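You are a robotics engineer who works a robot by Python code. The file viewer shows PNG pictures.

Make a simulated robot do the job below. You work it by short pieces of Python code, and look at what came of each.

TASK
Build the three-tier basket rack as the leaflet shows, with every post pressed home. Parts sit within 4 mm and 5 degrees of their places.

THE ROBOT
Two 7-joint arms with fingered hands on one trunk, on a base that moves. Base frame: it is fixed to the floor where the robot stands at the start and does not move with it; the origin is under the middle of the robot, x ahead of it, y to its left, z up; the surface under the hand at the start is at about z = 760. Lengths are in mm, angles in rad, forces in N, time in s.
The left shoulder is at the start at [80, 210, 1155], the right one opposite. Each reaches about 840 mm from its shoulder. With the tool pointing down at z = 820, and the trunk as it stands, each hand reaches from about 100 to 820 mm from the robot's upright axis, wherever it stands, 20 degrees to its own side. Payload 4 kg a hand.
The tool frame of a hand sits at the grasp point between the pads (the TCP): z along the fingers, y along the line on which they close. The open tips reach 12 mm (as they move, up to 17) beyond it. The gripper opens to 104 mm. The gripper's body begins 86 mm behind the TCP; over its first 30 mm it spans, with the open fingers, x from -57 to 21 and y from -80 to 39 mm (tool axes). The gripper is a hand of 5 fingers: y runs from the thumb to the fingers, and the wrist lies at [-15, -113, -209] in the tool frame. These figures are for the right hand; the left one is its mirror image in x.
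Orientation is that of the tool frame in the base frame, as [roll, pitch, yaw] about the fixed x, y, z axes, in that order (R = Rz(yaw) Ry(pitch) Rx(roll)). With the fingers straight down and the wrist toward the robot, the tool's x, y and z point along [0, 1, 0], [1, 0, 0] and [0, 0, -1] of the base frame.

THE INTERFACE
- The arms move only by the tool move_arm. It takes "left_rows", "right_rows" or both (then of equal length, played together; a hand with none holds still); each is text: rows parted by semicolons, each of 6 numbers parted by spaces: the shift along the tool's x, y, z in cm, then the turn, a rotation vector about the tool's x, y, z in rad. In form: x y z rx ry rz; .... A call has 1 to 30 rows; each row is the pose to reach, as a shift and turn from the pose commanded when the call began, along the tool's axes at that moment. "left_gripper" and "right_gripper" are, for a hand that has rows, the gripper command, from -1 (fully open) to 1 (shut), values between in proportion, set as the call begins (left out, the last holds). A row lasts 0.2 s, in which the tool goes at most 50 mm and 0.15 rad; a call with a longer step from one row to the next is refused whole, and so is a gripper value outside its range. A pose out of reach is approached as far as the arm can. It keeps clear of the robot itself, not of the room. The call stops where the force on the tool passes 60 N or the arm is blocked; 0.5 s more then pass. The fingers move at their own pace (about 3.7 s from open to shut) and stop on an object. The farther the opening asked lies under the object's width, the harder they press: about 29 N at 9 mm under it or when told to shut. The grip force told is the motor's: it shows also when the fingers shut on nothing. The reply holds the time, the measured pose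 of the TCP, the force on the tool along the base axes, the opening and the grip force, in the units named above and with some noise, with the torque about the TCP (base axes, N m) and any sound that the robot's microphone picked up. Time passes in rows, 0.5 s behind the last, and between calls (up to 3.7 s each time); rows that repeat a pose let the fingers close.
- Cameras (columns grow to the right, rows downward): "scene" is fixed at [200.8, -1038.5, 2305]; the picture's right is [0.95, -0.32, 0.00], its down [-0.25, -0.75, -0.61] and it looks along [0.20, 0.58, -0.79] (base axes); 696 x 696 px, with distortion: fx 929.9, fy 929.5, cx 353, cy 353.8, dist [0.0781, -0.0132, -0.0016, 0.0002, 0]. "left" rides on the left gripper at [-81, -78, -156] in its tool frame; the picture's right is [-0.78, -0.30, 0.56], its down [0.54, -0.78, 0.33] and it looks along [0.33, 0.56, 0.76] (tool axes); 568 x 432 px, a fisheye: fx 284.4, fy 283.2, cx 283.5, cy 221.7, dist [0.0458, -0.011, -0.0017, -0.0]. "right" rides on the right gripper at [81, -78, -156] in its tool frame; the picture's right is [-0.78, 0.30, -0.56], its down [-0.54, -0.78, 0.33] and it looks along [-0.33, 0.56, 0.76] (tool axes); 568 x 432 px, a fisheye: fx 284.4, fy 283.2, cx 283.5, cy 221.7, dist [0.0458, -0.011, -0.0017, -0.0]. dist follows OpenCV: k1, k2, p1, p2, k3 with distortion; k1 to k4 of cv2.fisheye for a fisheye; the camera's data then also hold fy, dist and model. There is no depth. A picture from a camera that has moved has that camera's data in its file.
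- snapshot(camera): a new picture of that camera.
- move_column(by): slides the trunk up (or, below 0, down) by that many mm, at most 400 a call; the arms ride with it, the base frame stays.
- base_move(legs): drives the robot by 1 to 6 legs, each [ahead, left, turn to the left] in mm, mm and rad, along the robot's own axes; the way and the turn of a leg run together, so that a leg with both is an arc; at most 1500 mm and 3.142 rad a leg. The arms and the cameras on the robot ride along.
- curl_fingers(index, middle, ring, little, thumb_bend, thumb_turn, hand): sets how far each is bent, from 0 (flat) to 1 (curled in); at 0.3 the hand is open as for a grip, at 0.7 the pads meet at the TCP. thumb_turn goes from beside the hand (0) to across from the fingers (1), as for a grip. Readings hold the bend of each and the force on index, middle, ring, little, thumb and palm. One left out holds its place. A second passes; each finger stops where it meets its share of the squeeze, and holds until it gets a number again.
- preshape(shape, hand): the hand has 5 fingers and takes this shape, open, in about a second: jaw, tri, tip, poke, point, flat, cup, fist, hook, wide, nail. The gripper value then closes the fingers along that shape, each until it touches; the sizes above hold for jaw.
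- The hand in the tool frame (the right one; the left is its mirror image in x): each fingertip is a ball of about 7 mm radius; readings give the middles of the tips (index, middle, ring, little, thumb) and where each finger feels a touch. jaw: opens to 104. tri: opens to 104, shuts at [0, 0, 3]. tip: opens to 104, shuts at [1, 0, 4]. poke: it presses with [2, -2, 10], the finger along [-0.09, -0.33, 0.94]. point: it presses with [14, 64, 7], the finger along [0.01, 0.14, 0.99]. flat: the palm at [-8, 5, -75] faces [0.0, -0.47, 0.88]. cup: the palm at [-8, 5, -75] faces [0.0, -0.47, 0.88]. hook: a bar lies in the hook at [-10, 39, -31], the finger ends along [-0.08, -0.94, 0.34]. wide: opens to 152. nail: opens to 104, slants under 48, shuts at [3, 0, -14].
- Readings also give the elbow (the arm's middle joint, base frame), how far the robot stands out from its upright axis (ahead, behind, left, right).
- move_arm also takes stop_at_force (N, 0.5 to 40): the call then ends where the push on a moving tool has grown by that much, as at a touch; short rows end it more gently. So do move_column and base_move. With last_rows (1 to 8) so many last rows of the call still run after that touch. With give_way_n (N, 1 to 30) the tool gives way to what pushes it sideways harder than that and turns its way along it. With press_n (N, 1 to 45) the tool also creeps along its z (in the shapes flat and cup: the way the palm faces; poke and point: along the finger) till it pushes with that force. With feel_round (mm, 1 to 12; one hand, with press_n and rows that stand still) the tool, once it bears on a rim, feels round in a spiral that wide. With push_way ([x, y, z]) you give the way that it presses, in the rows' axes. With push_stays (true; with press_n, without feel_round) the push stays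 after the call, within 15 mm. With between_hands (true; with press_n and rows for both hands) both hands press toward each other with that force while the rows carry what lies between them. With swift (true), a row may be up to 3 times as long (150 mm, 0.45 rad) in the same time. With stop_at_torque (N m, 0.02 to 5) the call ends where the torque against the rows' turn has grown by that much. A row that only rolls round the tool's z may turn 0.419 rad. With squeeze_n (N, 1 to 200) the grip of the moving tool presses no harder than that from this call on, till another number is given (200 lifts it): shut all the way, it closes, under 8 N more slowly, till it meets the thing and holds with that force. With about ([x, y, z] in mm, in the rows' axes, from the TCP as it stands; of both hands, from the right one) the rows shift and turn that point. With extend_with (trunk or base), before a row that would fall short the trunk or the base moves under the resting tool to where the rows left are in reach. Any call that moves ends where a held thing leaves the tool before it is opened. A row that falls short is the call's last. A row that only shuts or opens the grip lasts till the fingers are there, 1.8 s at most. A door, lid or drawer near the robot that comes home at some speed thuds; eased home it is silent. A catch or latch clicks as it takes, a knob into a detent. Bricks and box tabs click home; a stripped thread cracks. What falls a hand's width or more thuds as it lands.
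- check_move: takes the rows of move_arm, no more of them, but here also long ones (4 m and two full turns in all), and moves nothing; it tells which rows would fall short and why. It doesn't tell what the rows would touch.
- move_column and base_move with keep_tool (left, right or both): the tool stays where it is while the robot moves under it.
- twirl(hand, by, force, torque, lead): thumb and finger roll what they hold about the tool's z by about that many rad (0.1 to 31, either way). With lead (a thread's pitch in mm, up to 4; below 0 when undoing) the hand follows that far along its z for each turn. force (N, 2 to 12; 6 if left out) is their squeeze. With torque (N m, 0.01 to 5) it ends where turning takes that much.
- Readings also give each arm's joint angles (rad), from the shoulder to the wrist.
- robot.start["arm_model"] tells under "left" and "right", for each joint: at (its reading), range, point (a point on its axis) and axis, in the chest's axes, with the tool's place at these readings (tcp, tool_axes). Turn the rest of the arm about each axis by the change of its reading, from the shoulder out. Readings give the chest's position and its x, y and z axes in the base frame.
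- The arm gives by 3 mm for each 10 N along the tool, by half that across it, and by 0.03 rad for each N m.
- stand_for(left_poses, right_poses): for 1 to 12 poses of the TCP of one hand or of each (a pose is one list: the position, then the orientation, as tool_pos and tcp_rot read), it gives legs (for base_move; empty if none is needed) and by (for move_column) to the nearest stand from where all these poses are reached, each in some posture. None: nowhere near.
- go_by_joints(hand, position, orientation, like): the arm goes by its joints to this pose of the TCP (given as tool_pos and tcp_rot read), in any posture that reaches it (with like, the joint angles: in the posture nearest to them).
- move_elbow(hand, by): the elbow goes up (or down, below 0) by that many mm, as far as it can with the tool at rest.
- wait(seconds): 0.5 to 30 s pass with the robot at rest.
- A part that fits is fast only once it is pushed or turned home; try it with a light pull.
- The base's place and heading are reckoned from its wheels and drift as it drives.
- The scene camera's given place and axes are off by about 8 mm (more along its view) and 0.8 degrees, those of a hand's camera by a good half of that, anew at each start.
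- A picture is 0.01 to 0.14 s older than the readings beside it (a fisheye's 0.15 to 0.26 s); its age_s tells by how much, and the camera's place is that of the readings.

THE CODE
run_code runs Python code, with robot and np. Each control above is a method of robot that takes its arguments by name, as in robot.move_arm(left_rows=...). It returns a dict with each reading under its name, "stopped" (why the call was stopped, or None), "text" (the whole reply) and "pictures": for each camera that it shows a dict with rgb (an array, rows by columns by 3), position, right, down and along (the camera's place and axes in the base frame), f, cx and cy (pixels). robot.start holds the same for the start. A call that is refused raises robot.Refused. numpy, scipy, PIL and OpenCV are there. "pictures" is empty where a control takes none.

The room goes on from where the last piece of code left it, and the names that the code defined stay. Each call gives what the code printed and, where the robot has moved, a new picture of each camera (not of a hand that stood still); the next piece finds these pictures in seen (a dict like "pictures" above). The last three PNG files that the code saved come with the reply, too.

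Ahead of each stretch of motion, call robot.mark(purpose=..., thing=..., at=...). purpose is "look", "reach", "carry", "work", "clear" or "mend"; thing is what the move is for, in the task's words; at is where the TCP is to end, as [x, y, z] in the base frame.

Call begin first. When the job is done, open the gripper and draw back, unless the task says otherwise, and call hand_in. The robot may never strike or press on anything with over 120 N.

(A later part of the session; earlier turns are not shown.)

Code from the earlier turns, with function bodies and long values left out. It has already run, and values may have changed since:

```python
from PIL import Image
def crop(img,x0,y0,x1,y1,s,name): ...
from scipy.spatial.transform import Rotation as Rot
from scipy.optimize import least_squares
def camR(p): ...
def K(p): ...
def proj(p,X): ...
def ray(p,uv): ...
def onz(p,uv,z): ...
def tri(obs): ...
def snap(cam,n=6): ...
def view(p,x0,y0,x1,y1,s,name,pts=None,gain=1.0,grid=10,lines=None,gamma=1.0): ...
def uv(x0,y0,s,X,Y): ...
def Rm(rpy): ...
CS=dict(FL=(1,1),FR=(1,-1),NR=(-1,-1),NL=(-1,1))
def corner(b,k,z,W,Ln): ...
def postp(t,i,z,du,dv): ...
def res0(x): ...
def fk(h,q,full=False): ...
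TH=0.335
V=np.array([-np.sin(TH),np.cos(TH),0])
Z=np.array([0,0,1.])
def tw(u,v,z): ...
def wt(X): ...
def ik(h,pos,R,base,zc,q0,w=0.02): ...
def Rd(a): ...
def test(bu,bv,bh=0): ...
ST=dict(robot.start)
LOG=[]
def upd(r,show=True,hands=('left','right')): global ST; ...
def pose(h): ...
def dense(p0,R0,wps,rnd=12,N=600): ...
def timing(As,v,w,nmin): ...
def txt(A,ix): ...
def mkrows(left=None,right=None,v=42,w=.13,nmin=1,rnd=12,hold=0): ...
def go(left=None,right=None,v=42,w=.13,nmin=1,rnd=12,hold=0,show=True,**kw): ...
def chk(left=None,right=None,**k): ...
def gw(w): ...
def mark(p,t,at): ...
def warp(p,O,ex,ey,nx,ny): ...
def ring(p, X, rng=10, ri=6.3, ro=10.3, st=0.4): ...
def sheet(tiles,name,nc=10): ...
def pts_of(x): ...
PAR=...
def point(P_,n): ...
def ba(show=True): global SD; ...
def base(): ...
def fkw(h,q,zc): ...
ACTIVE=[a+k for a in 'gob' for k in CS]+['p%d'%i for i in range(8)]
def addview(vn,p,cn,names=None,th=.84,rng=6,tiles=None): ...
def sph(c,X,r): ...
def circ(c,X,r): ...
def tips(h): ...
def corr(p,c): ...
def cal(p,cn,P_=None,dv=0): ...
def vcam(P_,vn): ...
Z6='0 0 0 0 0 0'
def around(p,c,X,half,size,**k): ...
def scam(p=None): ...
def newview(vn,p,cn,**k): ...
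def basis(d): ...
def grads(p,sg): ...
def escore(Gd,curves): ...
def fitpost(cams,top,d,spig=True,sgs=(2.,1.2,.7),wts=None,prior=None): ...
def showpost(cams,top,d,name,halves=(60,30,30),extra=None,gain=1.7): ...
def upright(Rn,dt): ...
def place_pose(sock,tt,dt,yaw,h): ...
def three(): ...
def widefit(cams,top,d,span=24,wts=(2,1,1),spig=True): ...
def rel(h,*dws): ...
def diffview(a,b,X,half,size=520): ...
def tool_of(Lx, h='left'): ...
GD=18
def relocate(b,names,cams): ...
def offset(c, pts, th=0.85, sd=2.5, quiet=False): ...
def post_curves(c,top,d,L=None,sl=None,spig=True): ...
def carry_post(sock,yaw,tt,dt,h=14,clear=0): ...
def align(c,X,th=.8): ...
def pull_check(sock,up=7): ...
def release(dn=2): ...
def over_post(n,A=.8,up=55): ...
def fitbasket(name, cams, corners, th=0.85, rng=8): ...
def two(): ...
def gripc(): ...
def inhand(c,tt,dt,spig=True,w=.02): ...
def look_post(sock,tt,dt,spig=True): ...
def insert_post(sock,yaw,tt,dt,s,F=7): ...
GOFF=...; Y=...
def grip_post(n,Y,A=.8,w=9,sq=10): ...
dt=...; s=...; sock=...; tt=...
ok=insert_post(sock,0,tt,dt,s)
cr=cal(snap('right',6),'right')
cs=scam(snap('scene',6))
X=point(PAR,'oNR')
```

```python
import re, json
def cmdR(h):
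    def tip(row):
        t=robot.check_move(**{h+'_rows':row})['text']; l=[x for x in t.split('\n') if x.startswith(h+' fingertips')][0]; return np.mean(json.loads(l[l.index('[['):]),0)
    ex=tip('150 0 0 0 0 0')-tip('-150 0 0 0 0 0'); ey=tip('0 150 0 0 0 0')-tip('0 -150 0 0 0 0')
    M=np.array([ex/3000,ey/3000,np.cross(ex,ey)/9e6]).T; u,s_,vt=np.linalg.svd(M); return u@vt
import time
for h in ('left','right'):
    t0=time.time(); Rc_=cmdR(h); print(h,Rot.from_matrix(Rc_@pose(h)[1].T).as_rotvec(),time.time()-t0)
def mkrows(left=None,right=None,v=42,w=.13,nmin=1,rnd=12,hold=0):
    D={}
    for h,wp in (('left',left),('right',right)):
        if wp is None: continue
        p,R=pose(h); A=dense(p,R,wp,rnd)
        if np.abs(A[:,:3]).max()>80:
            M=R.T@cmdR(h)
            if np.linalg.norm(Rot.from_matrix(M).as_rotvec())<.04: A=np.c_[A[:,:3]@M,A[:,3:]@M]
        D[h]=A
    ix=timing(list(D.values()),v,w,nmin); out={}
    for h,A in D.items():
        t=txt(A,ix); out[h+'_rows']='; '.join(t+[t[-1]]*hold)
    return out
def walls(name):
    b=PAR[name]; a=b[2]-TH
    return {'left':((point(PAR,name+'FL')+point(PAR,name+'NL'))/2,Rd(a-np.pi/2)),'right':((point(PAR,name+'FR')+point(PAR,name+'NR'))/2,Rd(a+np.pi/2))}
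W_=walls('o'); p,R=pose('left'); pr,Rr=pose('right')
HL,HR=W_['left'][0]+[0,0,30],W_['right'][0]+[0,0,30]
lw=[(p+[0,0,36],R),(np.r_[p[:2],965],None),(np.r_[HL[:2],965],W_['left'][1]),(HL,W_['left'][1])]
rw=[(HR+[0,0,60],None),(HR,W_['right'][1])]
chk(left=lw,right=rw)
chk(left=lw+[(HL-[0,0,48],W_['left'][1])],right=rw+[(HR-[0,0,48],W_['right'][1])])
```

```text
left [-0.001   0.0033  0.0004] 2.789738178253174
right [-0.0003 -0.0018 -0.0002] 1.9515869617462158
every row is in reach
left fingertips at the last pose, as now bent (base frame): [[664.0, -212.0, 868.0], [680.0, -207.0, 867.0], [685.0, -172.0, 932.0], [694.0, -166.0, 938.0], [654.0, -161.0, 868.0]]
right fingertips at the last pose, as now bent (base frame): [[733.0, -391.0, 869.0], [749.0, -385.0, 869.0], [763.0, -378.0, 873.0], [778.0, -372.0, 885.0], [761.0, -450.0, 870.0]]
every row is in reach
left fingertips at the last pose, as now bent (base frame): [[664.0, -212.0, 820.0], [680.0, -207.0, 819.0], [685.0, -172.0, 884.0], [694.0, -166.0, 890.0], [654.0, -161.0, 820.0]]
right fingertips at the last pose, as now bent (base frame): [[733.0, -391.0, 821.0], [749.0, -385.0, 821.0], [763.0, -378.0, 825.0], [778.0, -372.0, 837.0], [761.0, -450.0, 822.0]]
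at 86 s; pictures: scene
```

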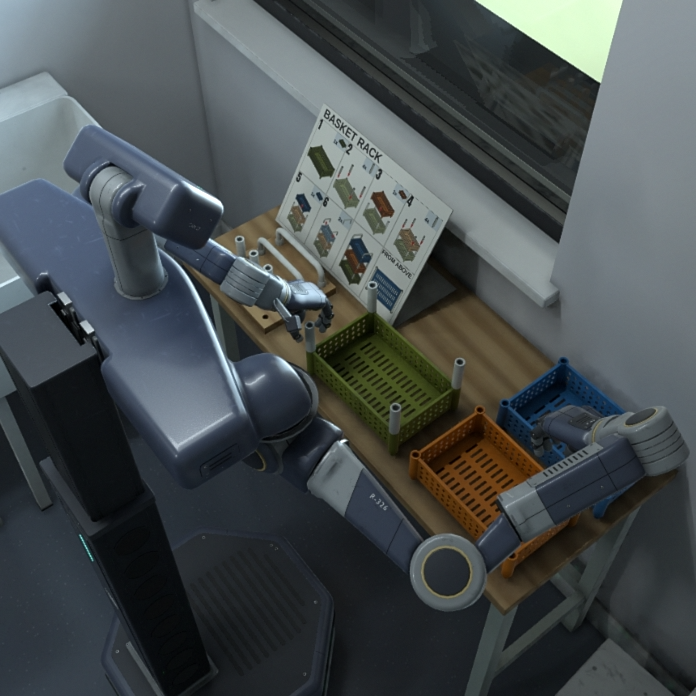

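```python
mark('reach','orange basket',HR-[0,0,48])
upd(robot.preshape(shape='tri',hand='right'),show=False)
mark('reach','orange basket',HL-[0,0,48])
go(left=lw,right=rw,left_gripper=gw(32),right_gripper=gw(32),rnd=10)
cl,cr=cal(snap('left',4),'left'),cal(snap('right',4),'right')
pts={n:point(PAR,n) for n in ACTIVE if n[0] in 'ob'}
sl,_=offset(cl,pts); sr,_=offset(cr,pts)
print(pose('left')[0]-HL,pose('right')[0]-HR)
```

```text
time: 91.8
left_tool_pos: [663.2, -185.4, 871.0]
left_force: [0.5, -0.8, -0.2]
left_moment: [0.02, 0.0, -0.04]
left_width: 32.0
left_gripper_force: 0.2
left_finger forces: [0.0, 0.0, 0.1, 0.0, 0.0, 0.1]
left_fingertips: [[-8.6, 23.0, 3.8], [7.0, 22.8, 3.6], [25.6, -6.6, -55.8], [37.4, -7.2, -62.8], [-0.2, -23.8, 3.1]]
right_tool_pos: [748.5, -417.1, 873.1]
right_force: [0.7, 0.8, 0.4]
right_moment: [-0.02, -0.01, 0.01]
right_width: 30.9
right_gripper_force: 0.0
right_finger forces: [0.1, 0.0, 0.1, 0.0, 0.0, 0.0]
right_fingertips: [[10.1, 22.8, 3.7], [-9.5, 23.5, 3.7], [-25.4, -6.7, -55.3], [-35.6, -8.2, -61.6], [0.2, -23.7, 2.9]]
left joints allow a turn about the tool's z of: [0.698, -2.443]
right joints allow a turn about the tool's z of: [3.665, -1.222]
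  left uvz [ 565.4 -393.1  871. ] rot [-3.135, -0.001, 0.355] q [-0.1   1.16 -1.52  0.97  1.58 -0.82 -0.65] elbow [ 451.   -8. 1134.]
  right uvz [ 569.8 -640.   873.1] rot [3.141, -0.002, -2.794] q [ 1.08  1.16 -1.39  0.74  1.76 -1.62 -1.95] elbow [ 296. -677. 1132.]
  chest [170.1, -172.4, 1255.8] stopped: None
offset [ 0.28 -0.32  0.95] [('bNR', [2.0, -1.7])] res [0.1 0.1]
offset [ 0.29 -0.74 -0.19] [('bNR', [0.1, -0.9])] res [ 0. -0.]
[-0.5515  1.19   -1.5113] [-1.6952  3.4842  0.5887]
at 92 s; pictures: scene, right, left
```

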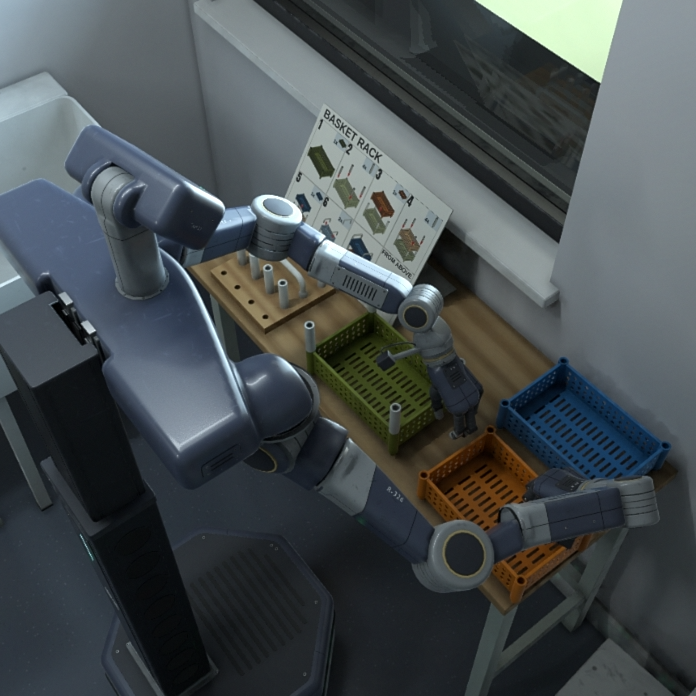

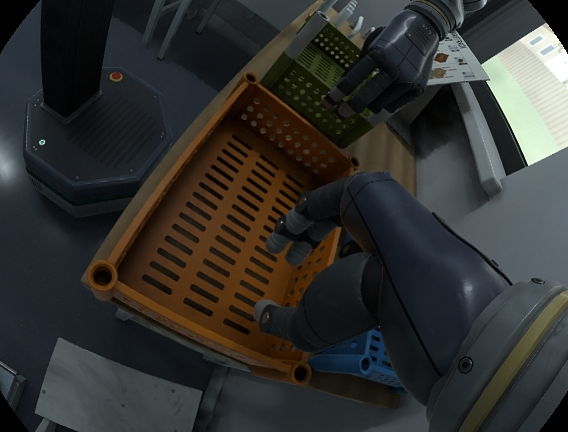

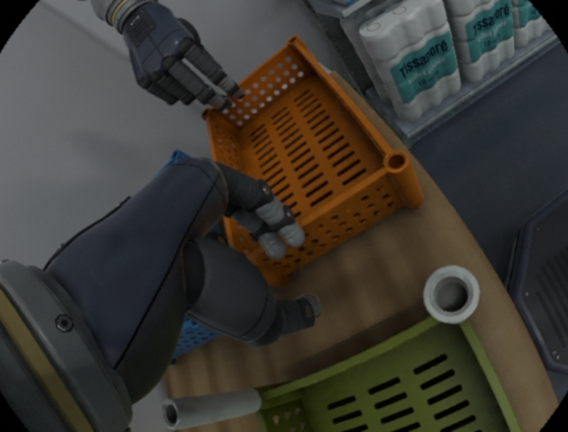

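```python
print(LOG[-1]['text'][-400:]); print(LOG[-2]['time'],LOG[-2]['right_tool_pos'],LOG[-2]['left_tool_pos'])
cs=scam(snap('scene',6))
view(cs,400,400,620,625,5,'a.png',gain=1.5)
view(cr,60,50,400,410,3,'b.png',gain=2,grid=20)
view(cl,180,20,440,300,4,'c.png',gain=2,grid=20)
for n,q in (('NL',(423,474)),('FL',(492,429))): print(n,wt(onz(cs,q,842.5)),wt(point(PAR,'o'+n)))
for n,q in (('NR',(102,275)),('FR',(301,373)),('NL',(250,77)),('FL',(354,162))): print(n,wt(onz(cr,q,842.5)),wt(point(PAR,'o'+n)))
print('table',wt(onz(cs,[(182,256),(503,611),(677,471)],760.5)))
```

```text
, 1132.3]
left joints allow a turn about the tool's z of: [0.698, -2.443]
right joints allow a turn about the tool's z of: [3.665, -1.222]
trunk travel left (down, up): [-630.0, 210.0]
robot x, y, heading: [165.6, -174.0, 0.347]
stands out: [529.0, 270.0, 279.0, 602.0]
chest position: [170.1, -172.4, 1255.8]
chest axes: [[0.9394, 0.3428, -0.0028], [-0.3428, 0.9394, 0.0017], [0.0032, -0.0006, 1.0]]
87.1 [711.4, -443.8, 1110.1] [476.6, 76.1, 900.2]
NL [[ 470.9003 -436.3993  842.5   ]] [ 485.7062 -395.945   842.5113]
FL [[ 634.5125 -439.6134  842.5   ]] [ 645.3112 -392.932   842.5113]
NR [[ 472.3236 -688.2397  842.5   ]] [ 490.4145 -645.3516  842.5113]
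FR [[ 631.3224 -688.3455  842.5   ]] [ 650.0194 -642.3386  842.5113]
NL [[ 471.4237 -440.5298  842.5   ]] [ 485.7062 -395.945   842.5113]
FL [[ 631.0026 -440.9685  842.5   ]] [ 645.3112 -392.932   842.5113]
table [[ 432.2414  361.7158  760.5   ]
 [ 442.9338 -690.804   760.5   ]
 [ 892.3905 -684.0378  760.5   ]]
at 92 s; pictures: a.png, b.png, c.png
```

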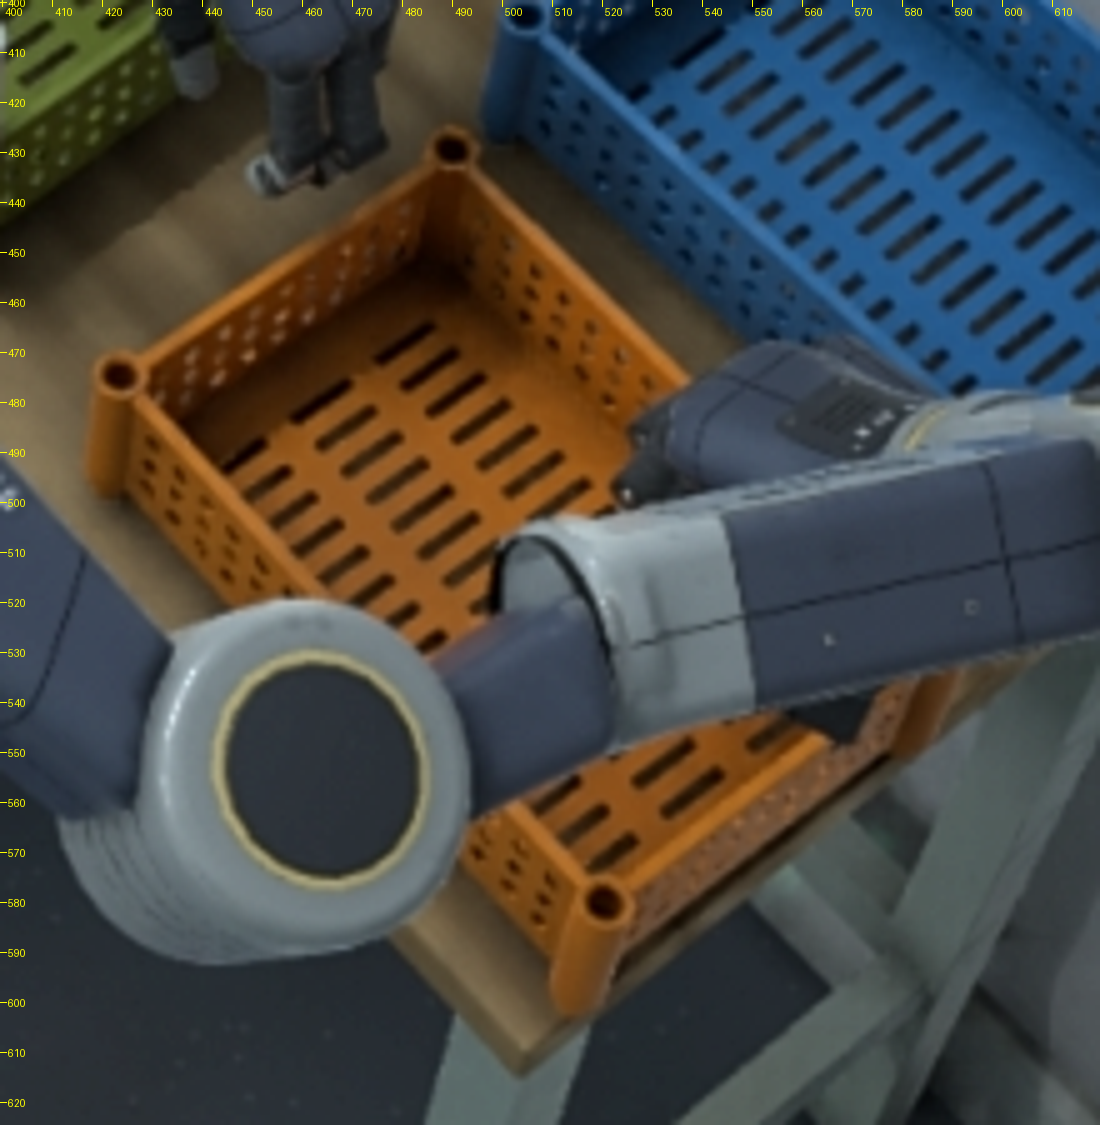

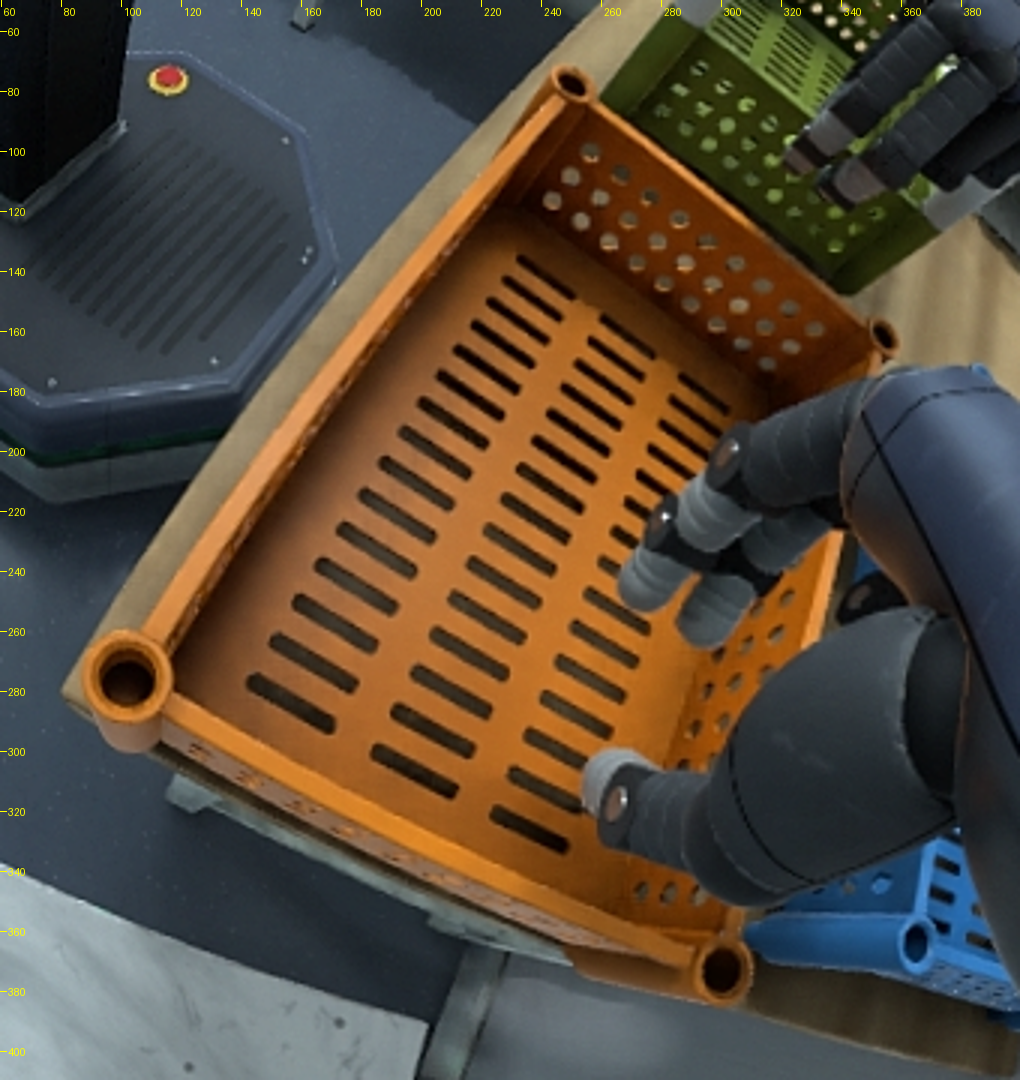

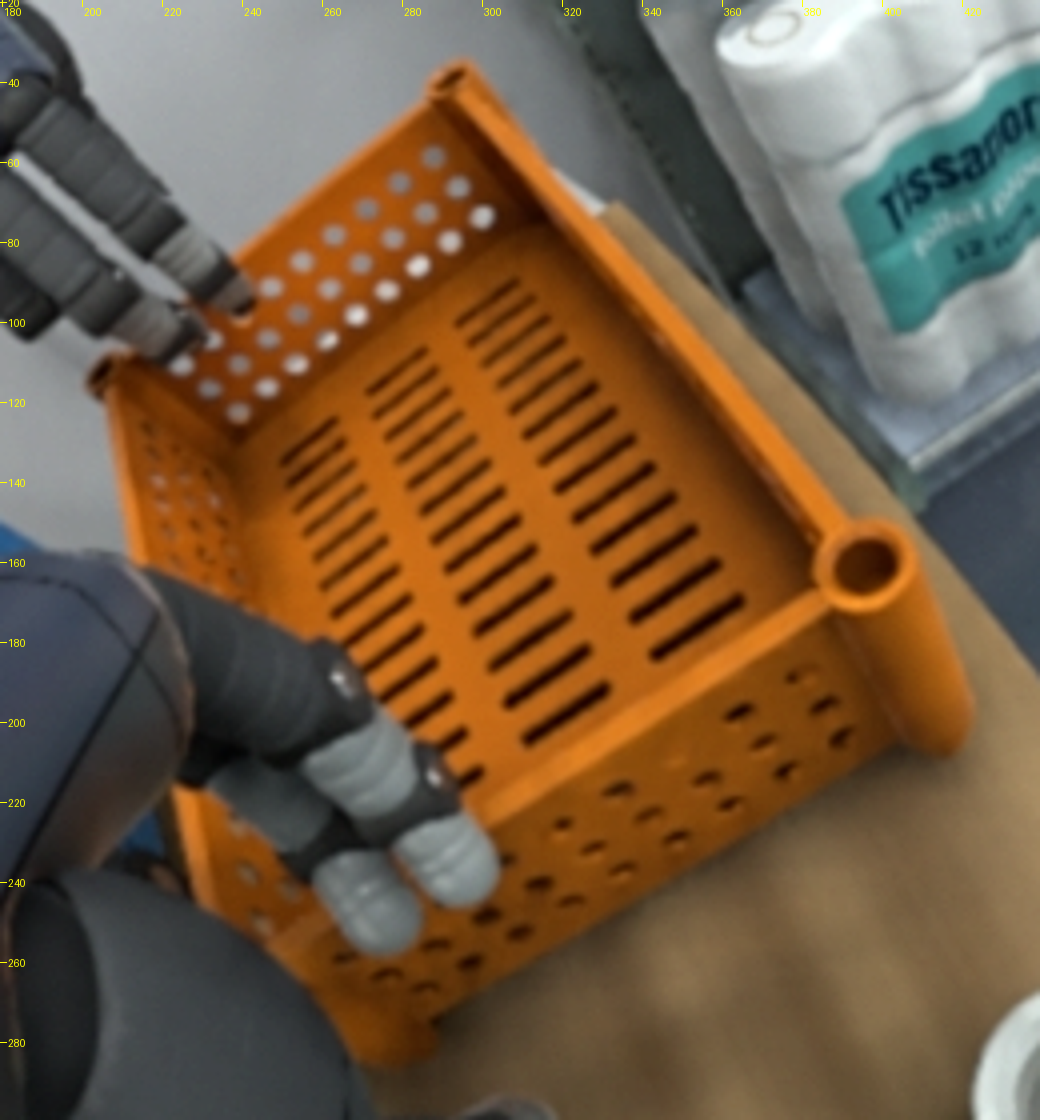

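```python
for h,wp in (('left',lw),('right',rw)):
    p0=np.array(LOG[-2][h+'_tool_pos']);R0_=Rm(LOG[-2][h+'_tcp_rot']); A_=dense(p0,R0_,wp,10); print(h,'lowest commanded z',(A_[:,:3]@R0_.T+p0)[:,2].min())
BW,BL_=159.6,249.5
LOC={k:np.array([CS[k][0]*BW/2,CS[k][1]*BL_/2,0]) for k in CS}
def bR(x): return Rot.from_euler('xyz',x[3:6]).as_matrix()
def bpt(x,k,dz=0): return x[:3]+bR(x)@(LOC[k]+[0,0,dz])
def fit6(x0,cams,th=.82,rng=8,name=None,keys=('FL','FR','NR','NL'),dz=0,extra=None):
    # 6-dof pose of a basket; each hand camera may be off by a small shift; extra: fixed known holes
    O=[];tiles=[]
    for i,c in enumerate(cams):
        for k in list(keys)+list(extra or {}):
            X=bpt(x0,k,dz) if k in LOC else extra[k]; q=proj(c,X)[0]
            if not(6<q[0]<c['rgb'].shape[1]-6 and 6<q[1]<c['rgb'].shape[0]-6): continue
            q,Y,sc,W=ring(c,X,rng=rng,ro=10)
            if sc>th: O.append((i,k,q)); tiles.append(('%d %s %.2f'%(i,k,sc),W))
    n=len(cams); sd=np.array([[1.5]*3 if c['model']=='fisheye' else [.5]*3 for c in cams]).ravel()
    def f(x): return np.r_[np.concatenate([(proj(cams[i],(bpt(x,k,dz) if k in LOC else extra[k])-x[6+3*i:9+3*i])[0]-q)/(.4 if cams[i]['model']=='fisheye' else .2) for i,k,q in O]),x[6:]/sd,(x[:6]-x0)/[20,20,20,.1,.1,.1]]
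    s=least_squares(f,np.r_[x0,np.zeros(3*n)],x_scale=np.r_[1,1,1,.01,.01,.01,np.ones(3*n)],loss='soft_l1',f_scale=2)
    print('pose',s.x[:6].round(3),'hands off',s.x[6:].reshape(-1,3).round(1).tolist()); print('  res',[(i,k,float(np.abs(e).max().round(1))) for (i,k,q),e in zip(O,s.fun[:2*len(O)].reshape(-1,2))])
    if name: sheet(tiles,name)
    return s.x[:6],s.x[6:].reshape(-1,3)
xo,offs=fit6(np.r_[tw(552,-563,841),0,0,TH],[cl,cr,cs],name='a.png')
xo,offs=fit6(xo,[cl,cr,cs],name='a.png')
for k in LOC: print(k,wt(bpt(xo,k)).round(1),wt(bpt(xo,k,-82)).round(1))
fitbasket('G',[cs],dict(FL=74.5,NL=74.5,NR=74.5)); PAR['B']=PAR['b'].copy(); fitbasket('B',[cs],dict(FL=0,NL=0,NR=0,FR=0))
```

```text
left lowest commanded z 872.5112713391663
right lowest commanded z 872.5112713391662
pose [ 705.203 -350.272  842.589    0.      -0.003    0.335] hands off [[-0.2, -0.3, -0.9], [-1.2, 0.4, 1.0], [0.1, -0.0, -0.0]]
  res [(0, 'FR', 0.5), (0, 'NR', 0.2), (0, 'NL', 0.2), (1, 'FL', 0.2), (1, 'FR', 0.5), (1, 'NR', 0.4), (1, 'NL', 0.2), (2, 'FL', 0.5), (2, 'NR', 0.2), (2, 'NL', 0.7)]
pose [ 705.189 -350.29   842.629   -0.      -0.003    0.335] hands off [[-0.2, -0.3, -0.9], [-1.2, 0.4, 1.0], [0.1, -0.0, -0.0]]
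  res [(0, 'FR', 0.6), (0, 'NR', 0.2), (0, 'NL', 0.2), (1, 'FL', 0.2), (1, 'FR', 0.6), (1, 'NR', 0.4), (1, 'NL', 0.2), (2, 'FL', 0.4), (2, 'NR', 0.2), (2, 'NL', 0.7)]
FL [ 630.7 -437.9  842.9] [ 630.9 -437.9  760.9]
FR [ 630.6 -687.4  842.9] [ 630.9 -687.4  760.9]
NR [ 471.  -687.4  842.4] [ 471.3 -687.4  760.4]
NL [ 471.1 -437.9  842.4] [ 471.3 -437.9  760.4]
G [596.408  -6.894   0.385] moved [-0.219 -0.094 -0.002] [('r', 'NL', [0.0, 0.1]), ('r', 'NR', [-0.1, -0.1])]
B [ 909.237 -246.635    0.37 ] moved [0.002 0.029 0.001] [('r', 'FL', [-0.0, -0.1]), ('r', 'NL', [0.1, 0.0]), ('r', 'FR', [-0.0, 0.1])]
at 92 s; pictures: a.png
```

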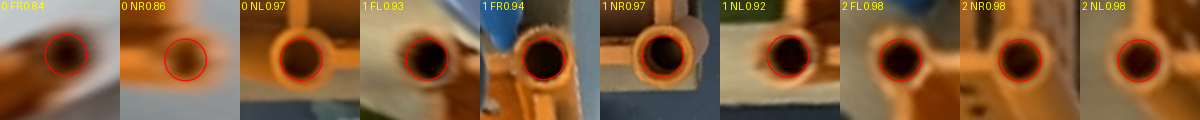

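```python
def walls6(x):
    Rb=bR(x); out={}
    for h,a,ks in (('left',-np.pi/2,('FL','NL')),('right',np.pi/2,('FR','NR'))):
        out[h]=((bpt(x,ks[0])+bpt(x,ks[1]))/2,Rb@Rm([np.pi,0,np.pi/2+a]))
    return out
xo[3:5]=0; W_=walls6(xo); BD=17
wp={}
for i,h in enumerate(('left','right')):
    X=W_[h][0]-offs[i]+V*1.0; wp[h]=[(X+[0,0,28],W_[h][1]),(X-[0,0,BD],W_[h][1])]
t=robot.check_move(**mkrows(**wp,v=16,rnd=4))['text']; print(t[:300])
if t.startswith('every row'):
    mark('reach','orange basket',wp['left'][-1][0])
    go(**wp,v=16,rnd=4)
    cams=three(); x2,offs=fit6(xo,cams)
    for i,h in enumerate(('left','right')): p,R=pose(h); print(h,'wall in tool',((walls6(x2)[h][0]-offs[i]-p)@R).round(1))
```

```text
every row is in reach
left fingertips at the last pose, as now bent (base frame): [[664.0, -256.0, 823.0], [679.0, -251.0, 823.0], [686.0, -216.0, 882.0], [697.0, -211.0, 889.0], [656.0, -209.0, 824.0]]
right fingertips at the last pose, as now bent (base frame): [[732.0, -450.0, 821.0], [749.0, -44
time: 94.3
left_tool_pos: [663.9, -232.6, 826.2]
left_force: [1.1, -0.3, 0.2]
left_moment: [-0.01, 0.03, -0.02]
left_width: 32.0
left_gripper_force: 0.1
left_finger forces: [0.0, 0.1, 0.0, 0.0, 0.1, 0.0]
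left_fingertips: [[-8.6, 23.0, 3.8], [7.0, 22.8, 3.6], [25.6, -6.6, -55.8], [37.4, -7.2, -62.8], [-0.2, -23.8, 3.1]]
right_tool_pos: [748.1, -468.5, 826.0]
right_force: [0.3, 0.4, 0.2]
right_moment: [0.0, -0.01, -0.02]
right_width: 30.9
right_gripper_force: 0.0
right_finger forces: [0.1, 0.0, 0.0, 0.1, 0.1, 0.0]
right_fingertips: [[10.1, 22.8, 3.7], [-9.5, 23.5, 3.7], [-25.4, -6.7, -55.3], [-35.6, -8.2, -61.6], [0.2, -23.7, 2.9]]
left joints allow a turn about the tool's z of: [0.524, -0.175]
right joints allow a turn about the tool's z of: [5.061, -0.349]
  left uvz [ 550.5 -437.9  826.2] rot [3.136, 0.002, 0.34] q [-0.3   1.09 -1.48  0.74  1.62 -0.74 -0.76] elbow [ 436.  -61. 1116.]
  right uvz [ 552.5 -688.4  826. ] rot [-3.139, 0.003, -2.802] q [ 1.02  1.13 -1.39  0.44  1.75 -1.61 -2.21] elbow [ 313. -667. 1126.]
  chest [170.3, -172.7, 1256.2] stopped: None
pose [ 704.944 -350.307  842.902    0.002   -0.002    0.337] hands off [[-0.5, -0.1, -0.9], [-1.0, 0.5, 0.9], [0.2, -0.1, 0.0]]
  res [(0, 'NR', 0.6), (0, 'NL', 0.2), (1, 'FL', 0.2), (1, 'NR', 0.0), (1, 'NL', 0.1), (2, 'NR', 0.3), (2, 'NL', 0.3)]
left wall in tool [  0.3   0.1 -17.8]
right wall in tool [  0.9   0.2 -15.8]
at 94 s; pictures: scene, right, left
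```

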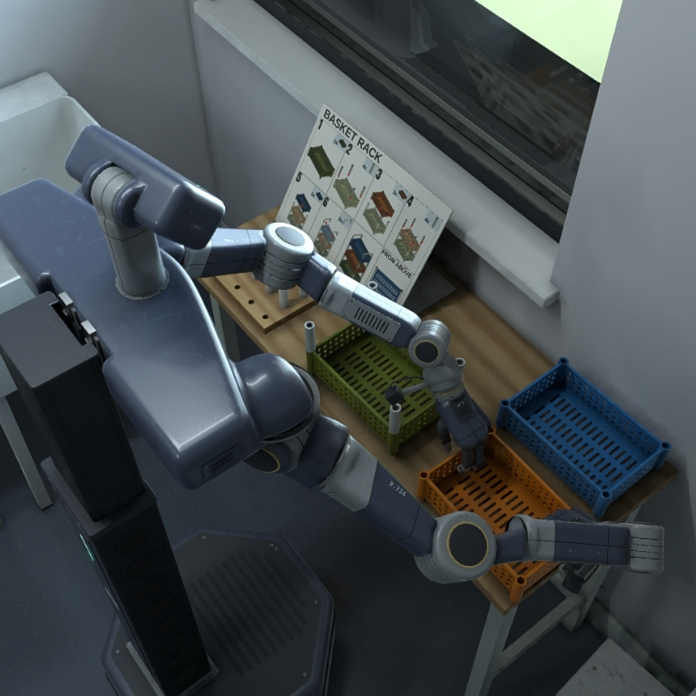

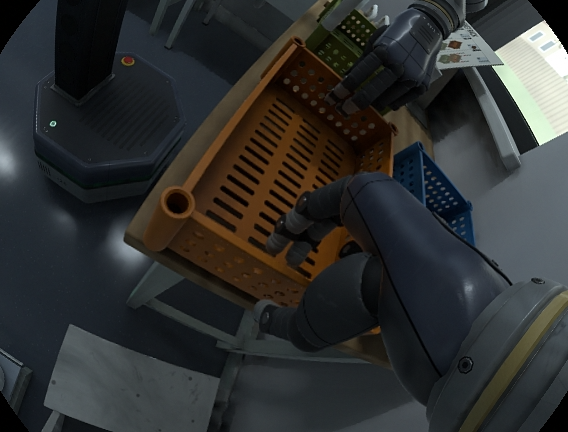

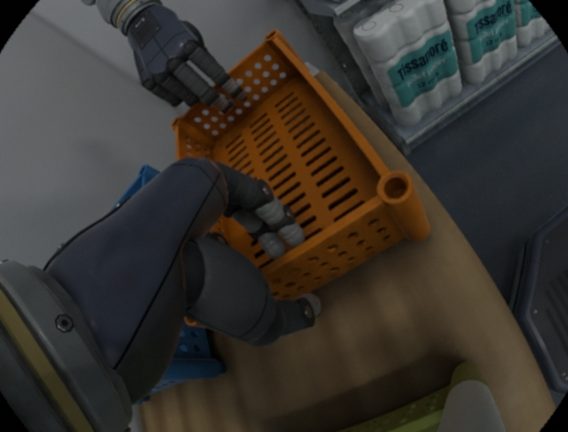

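```python
mark('reach','orange basket',pose('left')[0])
z3=';'.join([Z6]*3)
r=upd(robot.move_arm(left_rows=z3,right_rows=z3,left_gripper=1.,right_gripper=1.,squeeze_n=14))
x2,offs=fit6(x2,three())
def rows2(x,wps,v=36,w=.1,rnd=20,hold=0,nmin=1,usecmd=True):
    Rb=bR(x); A=dense(x[:3],Rb,wps,rnd); Pw=A[:,:3]@Rb.T+x[:3]; dR=Rb@Rot.from_rotvec(A[:,3:]).as_matrix()@Rb.T; D={}
    for h in ('left','right'):
        p,R=pose(h); Rc_=cmdR(h) if usecmd else R
        D[h]=np.c_[(Pw+dR@(p-x[:3])-p)@Rc_,Rot.from_matrix(dR).as_rotvec()@Rc_]
    ix=timing(list(D.values()),v,w,nmin); return {h+'_rows':'; '.join((lambda t:t+[t[-1]]*hold)(txt(A_,ix))) for h,A_ in D.items()}
def Rz(a): return Rot.from_euler('z',a).as_matrix()
ZG=842.5; g=PAR['G']; Th=np.r_[g[:2],ZG+74.5+82+18]
rows=rows2(x2,[(x2[:3]+[0,0,60],bR(x2)),(np.r_[x2[:2],Th[2]+10]+V*25,None),(Th+[0,0,10]-V*12,Rz(g[2])),(Th,Rz(g[2]))])
t=robot.check_move(**rows)['text']; print(t[:200])
if t.startswith('every row') and min(r['left_gripper_force'],r['right_gripper_force'])>8:
    mark('carry','orange basket',Th+V*125-[0,0,47])
    r=upd(robot.move_arm(**rows))
    cams=three(); tops={'P'+k:point(PAR,'G'+k)+[0,0,74.5] for k in CS}
    x3,offs=fit6(np.r_[Th,0,0,g[2]],cams,name='a.png',extra=tops)
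```

```text
time: 97.1
left_tool_pos: [664.2, -232.7, 826.2]
left_force: [0.1, -1.4, 0.3]
left_mean force: [0.26, -0.88, 0.14]
left_moment: [-0.02, -0.01, 0.01]
left_width: 0.0
left_gripper_force: 13.7
left_finger forces: [7.7, 5.6, 0.0, 0.1, 11.7, 0.0]
left_fingertips: [[-9.0, 7.9, 4.8], [8.0, 6.9, 4.1], [24.8, -5.9, -63.9], [35.4, -7.3, -69.2], [-1.3, -5.9, 3.3]]
left_touch: [[-9.6, 2.3, 4.4], [7.8, 2.7, 4.3], -, -, [-0.7, -0.5, 3.3]]
right_tool_pos: [748.1, -468.3, 825.8]
right_force: [-0.4, 2.2, -0.6]
right_mean force: [-0.25, 0.75, -0.03]
right_moment: [0.01, 0.02, -0.06]
right_width: 0.1
right_gripper_force: 14.4
right_finger forces: [8.4, 5.0, 0.0, 0.0, 11.8, 0.0]
right_fingertips: [[8.8, 5.2, 4.5], [-8.6, 6.4, 3.5], [-25.0, -6.1, -64.3], [-37.4, -6.2, -70.1], [-0.1, -7.6, 1.8]]
right_touch: [[8.5, 0.9, 4.1], [-8.0, 0.8, 3.0], -, -, [-0.1, -2.6, 2.4]]
left joints allow a turn about the tool's z of: [0.524, -0.175]
right joints allow a turn about the tool's z of: [5.061, -0.349]
  left uvz [ 550.8 -438.1  826.2] rot [3.136, 0.002, 0.341] q [-0.3   1.09 -1.48  0.74  1.62 -0.74 -0.76] elbow [ 436.  -61. 1116.]
  right uvz [ 552.6 -688.2  825.8] rot [-3.14, 0.003, -2.802] q [ 1.02  1.13 -1.39  0.44  1.75 -1.61 -2.21] elbow [ 313. -667. 1126.]
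  chest [170.5, -172.7, 1256.2] stopped: None
pose [ 704.73  -349.548  842.415   -0.      -0.001    0.338] hands off [[-1.0, 0.6, -0.4], [-1.0, 0.6, 0.1], [0.2, -0.1, 0.0]]
  res [(0, 'FR', 1.1), (0, 'NR', 0.9), (0, 'NL', 0.3), (1, 'FL', 0.6), (1, 'NR', 0.4), (1, 'NL', 0.7), (2, 'NR', 0.5), (2, 'NL', 0.2)]
every row is in reach
left fingertips at the last pose, as now bent (base frame): [[544.0, 99.0, 998.0], [561.0, 106.0, 998.0], [572.0, 124.0, 1066.0], [581.0, 129.0, 1071.0], [547.0, 114.0, 999.0]]
r
time: 101.1
left_tool_pos: [550.1, 109.5, 1001.9]
left_force: [0.7, -2.7, -0.6]
left_moment: [-0.01, -0.03, 0.02]
left_width: 0.0
left_gripper_force: 14.1
left_finger forces: [7.8, 6.0, 0.0, 0.0, 11.0, 0.0]
left_fingertips: [[-7.1, 6.8, 3.9], [8.9, 7.1, 4.5], [25.0, -4.1, -65.0], [36.8, -5.1, -71.3], [-0.3, -6.4, 1.7]]
left_touch: [[-8.5, 2.4, 4.7], [8.5, 2.1, 2.8], -, -, [-0.2, -0.9, 1.9]]
right_tool_pos: [644.1, -122.8, 999.4]
right_force: [-1.6, 2.4, -0.1]
right_moment: [0.05, 0.0, -0.03]
right_width: 0.1
right_gripper_force: 14.2
right_finger forces: [8.9, 5.3, 0.0, 0.1, 11.5, 0.0]
right_fingertips: [[9.0, 6.1, 5.5], [-7.8, 6.3, 4.2], [-24.7, -4.8, -65.3], [-37.1, -5.7, -71.2], [0.0, -7.4, 2.6]]
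right_touch: [[9.2, 0.4, 5.5], [-7.7, 0.7, 4.2], -, -, [-0.8, -2.4, 3.1]]
left joints allow a turn about the tool's z of: [2.443, -3.316]
right joints allow a turn about the tool's z of: [3.491, -2.269]
  left uvz [ 555.5  -77.4 1001.9] rot [3.138, 0.003, 0.378] q [ 0.89  1.28 -1.44  1.6   1.79 -1.29 -0.92] elbow [ 336.  233. 1167.]
  right uvz [ 567.9 -327.7  999.4] rot [-3.137, 0.003, -2.759] q [ 0.81  1.26 -1.4   1.53  1.76 -1.33 -0.96] elbow [ 369. -641. 1160.]
  chest [168.4, -170.5, 1254.0] stopped: None
pose [ 595.076   -8.154 1018.683    0.005   -0.018    0.379] hands off [[-0.2, -1.0, 0.5], [-2.0, -2.4, 0.3], [-0.3, -0.0, -0.1]]
  res [(0, 'FR', 1.3), (0, 'NR', 0.7), (0, 'NL', 0.1), (0, 'PFL', 0.6), (1, 'NR', 0.6), (1, 'NL', 0.8), (2, 'FL', 0.8), (2, 'NR', 0.2), (2, 'NL', 0.9), (2, 'PFR', 0.5), (2, 'PNR', 0.7), (2, 'PNL', 0.3)]
at 101 s; pictures: scene, right, left, a.png
```

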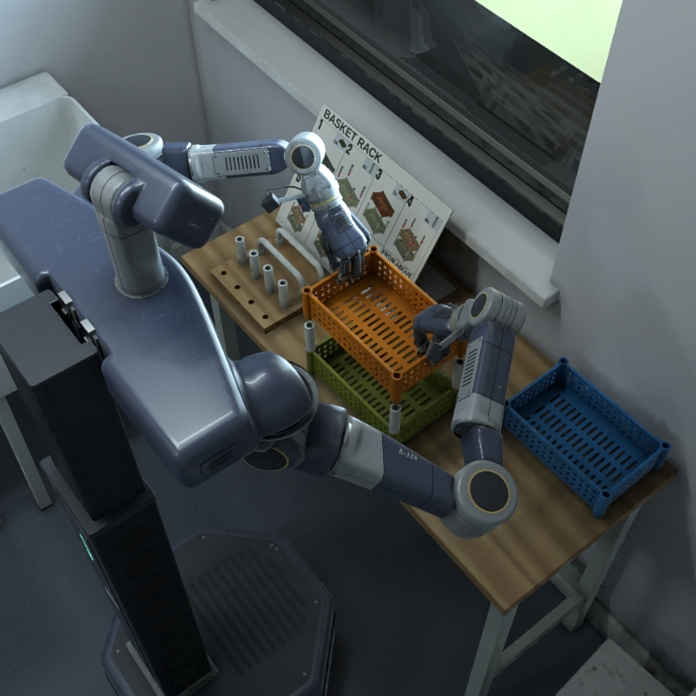

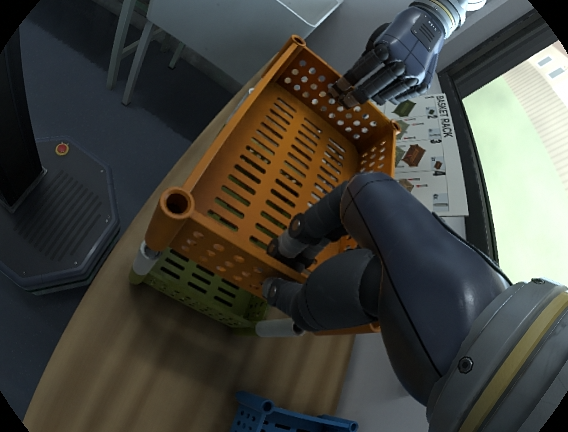

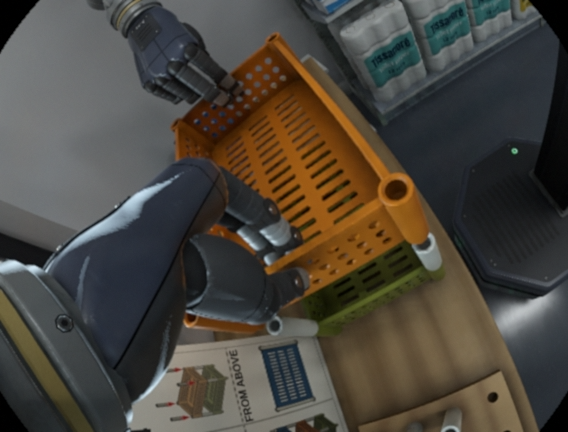

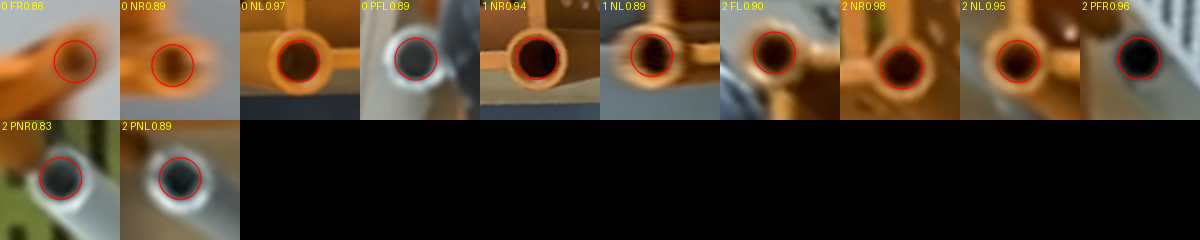

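```python
def col_curves(c,x,k):
    return post_curves(c,bpt(x,k),-bR(x)[:,2],L=70,sl=11)
def showb(cams,offs,x,tops,name,sel=((0,'NL',62),(0,'FL',62),(1,'NR',62),(1,'FR',62),(2,'NL',26),(2,'NR',26),(2,'FR',26),(2,'FL',26)),draw=True):
    T_=[]
    for i,k,h in sel:
        c=dict(cams[i]); c['position']=c['position']+offs[i]
        T_.append(around(c,c,bpt(x,k,-55),h,400,gain=1.9,grid=0,lines=(col_curves(c,x,k)+post_curves(c,tops['P'+k],-Z,spig=False)) if draw else None))
    Image.fromarray(np.vstack([np.hstack(T_[:4]),np.hstack(T_[4:])])).save(name)
showb(cams,offs,x3,tops,'a.png'); showb(cams,offs,x3,tops,'b.png',draw=False)
for k in LOC: print(k,(bpt(x3,k,-82)-tops['P'+k]).round(1))
```

```text
FL [ 0.7 -0.5 21.8]
FR [-0.7 -1.1 20.4]
NR [-1.  -0.1 17.6]
NL [ 0.4  0.5 18.9]
at 101 s; pictures: a.png, b.png
```

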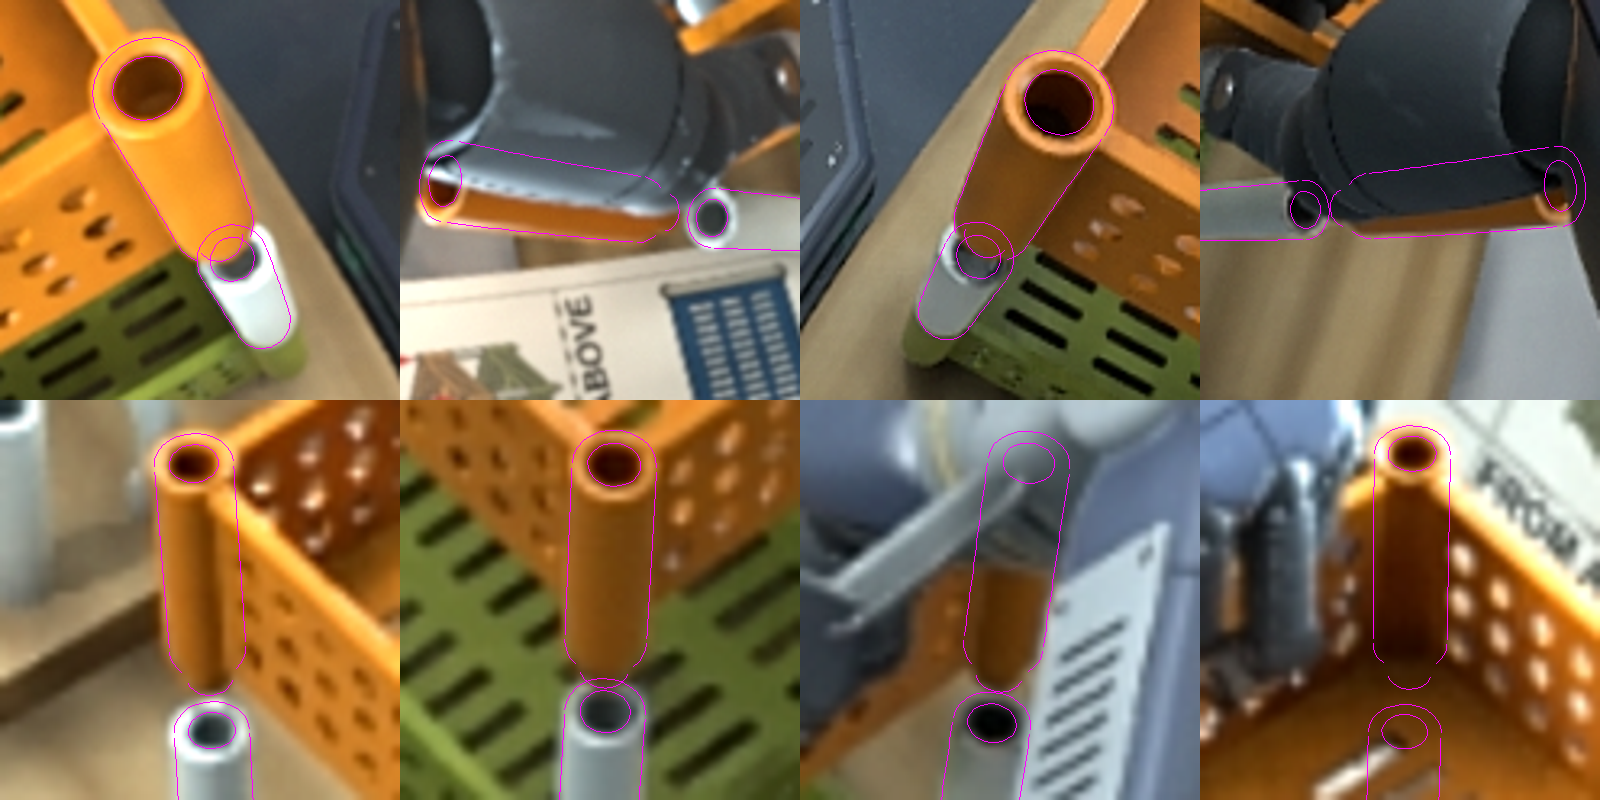

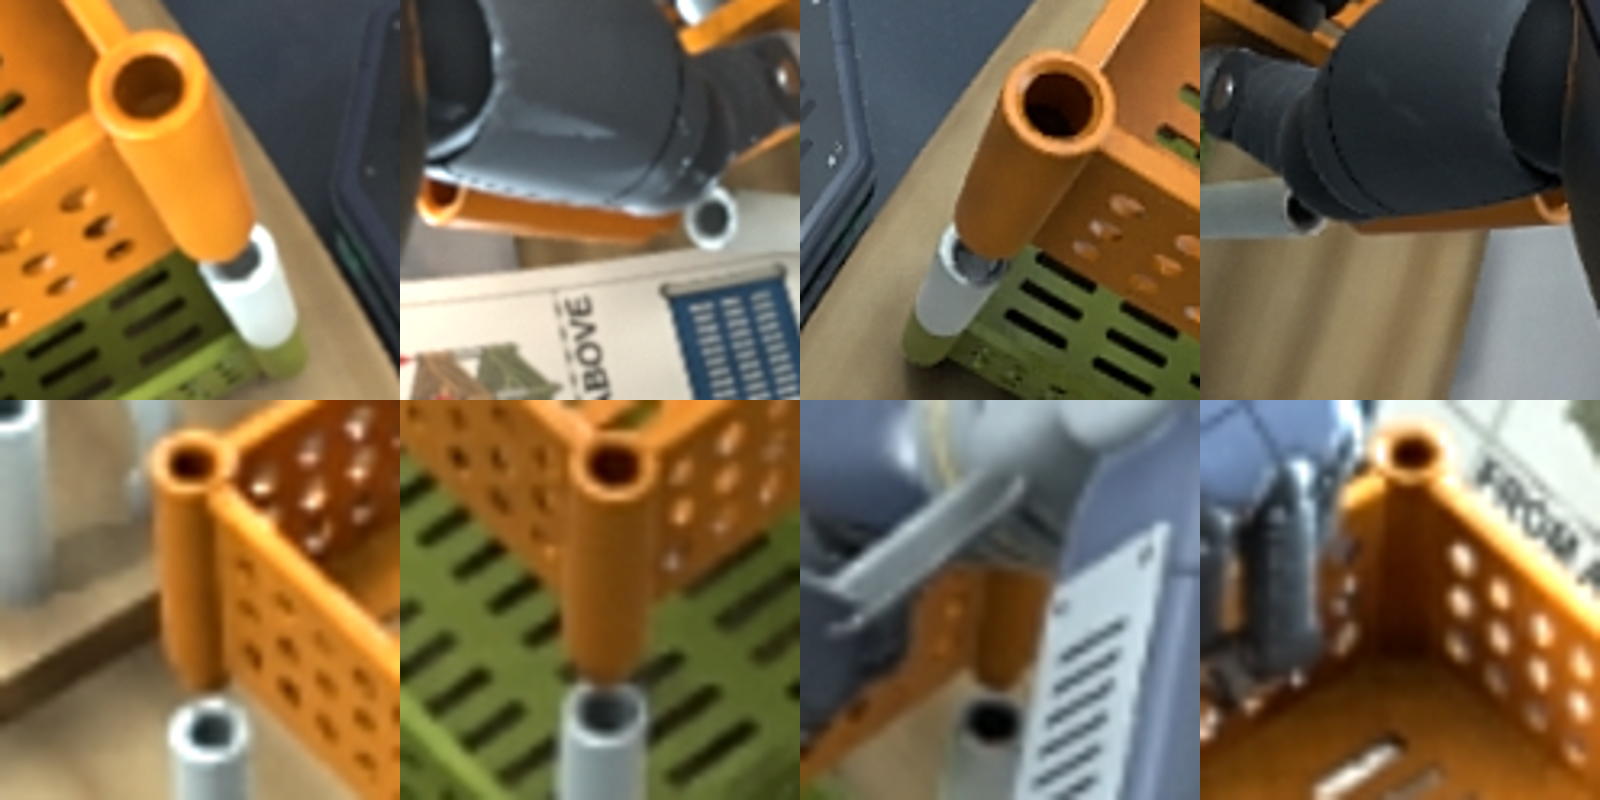

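```python
def heard(r): return [l for l in r['text'].split('\n') if 'heard' in l]
Ts=np.r_[g[:2],ZG+74.5+70]
rows=rows2(x3,[(Ts+[0,0,17],Rz(g[2])),(Ts-[0,0,4],Rz(g[2]))],v=4,w=.02,rnd=1,usecmd=False)
mark('work','orange basket',Ts+V*125-[0,0,17])
r=upd(robot.move_arm(**rows,stop_at_force=13))
cams=three(); x4,offs=fit6(np.r_[Ts+[0,0,2],0,0,g[2]],cams)
for k in LOC: print(k,(bpt(x4,k,-70)-tops['P'+k]).round(1))
showb(cams,offs,x4,tops,'b.png',draw=False)
```

```text
time: 103.8
left_tool_pos: [550.7, 110.7, 970.1]
left_force: [0.8, -4.2, 8.5]
left_moment: [-0.04, -0.03, 0.03]
left_width: 0.0
left_gripper_force: 13.7
left_finger forces: [9.5, 6.9, 0.0, 0.1, 12.5, 0.0]
left_fingertips: [[-10.1, 6.6, 3.1], [9.3, 6.2, 2.8], [25.0, -4.1, -65.0], [36.8, -5.1, -71.3], [-0.3, -6.4, 1.7]]
left_touch: [[-10.1, 1.7, 4.4], [10.0, 2.3, 3.2], -, -, [-0.6, -1.1, 2.1]]
right_tool_pos: [645.6, -121.2, 969.7]
right_force: [-1.1, 3.3, 9.1]
right_moment: [0.02, 0.02, -0.08]
right_width: 0.1
right_gripper_force: 14.0
right_finger forces: [9.9, 5.8, 0.0, 0.1, 12.9, 0.0]
right_fingertips: [[9.7, 4.6, 4.8], [-6.7, 5.7, 3.1], [-24.7, -4.8, -65.3], [-37.1, -5.7, -71.2], [-1.0, -7.0, 3.4]]
right_touch: [[9.2, 1.1, 5.2], [-7.8, 1.0, 2.9], -, -, [-0.9, -2.3, 3.7]]
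left joints allow a turn about the tool's z of: [2.269, -3.316]
right joints allow a turn about the tool's z of: [3.491, -2.269]
  left uvz [556.5 -76.5 970.1] rot [3.128, 0.019, 0.388] q [ 0.89  1.23 -1.5   1.54  1.77 -1.25 -0.97] elbow [ 332.  227. 1153.]
  right uvz [ 569.9 -326.7  969.7] rot [-3.139, -0.016, -2.747] q [ 0.79  1.2  -1.44  1.47  1.73 -1.31 -1.02] elbow [ 369. -636. 1146.]
  chest [167.1, -172.1, 1256.1] stopped: None
pose [597.166  -5.969 987.64   -0.001  -0.002   0.388] hands off [[0.3, 0.0, 0.6], [0.5, 0.2, 0.3], [-0.1, -0.0, -0.1]]
  res [(0, 'FR', 0.9), (0, 'NR', 0.7), (0, 'NL', 0.5), (1, 'FL', 0.2), (1, 'NR', 0.7), (1, 'NL', 1.6), (2, 'FL', 0.9), (2, 'NR', 0.2), (2, 'NL', 0.5)]
FL [0.4 1.  0.6]
FR [1.2 1.3 1. ]
NR [1.4 0.8 0.6]
NL [0.6 0.5 0.3]
at 104 s; pictures: scene, right, left, b.png
```

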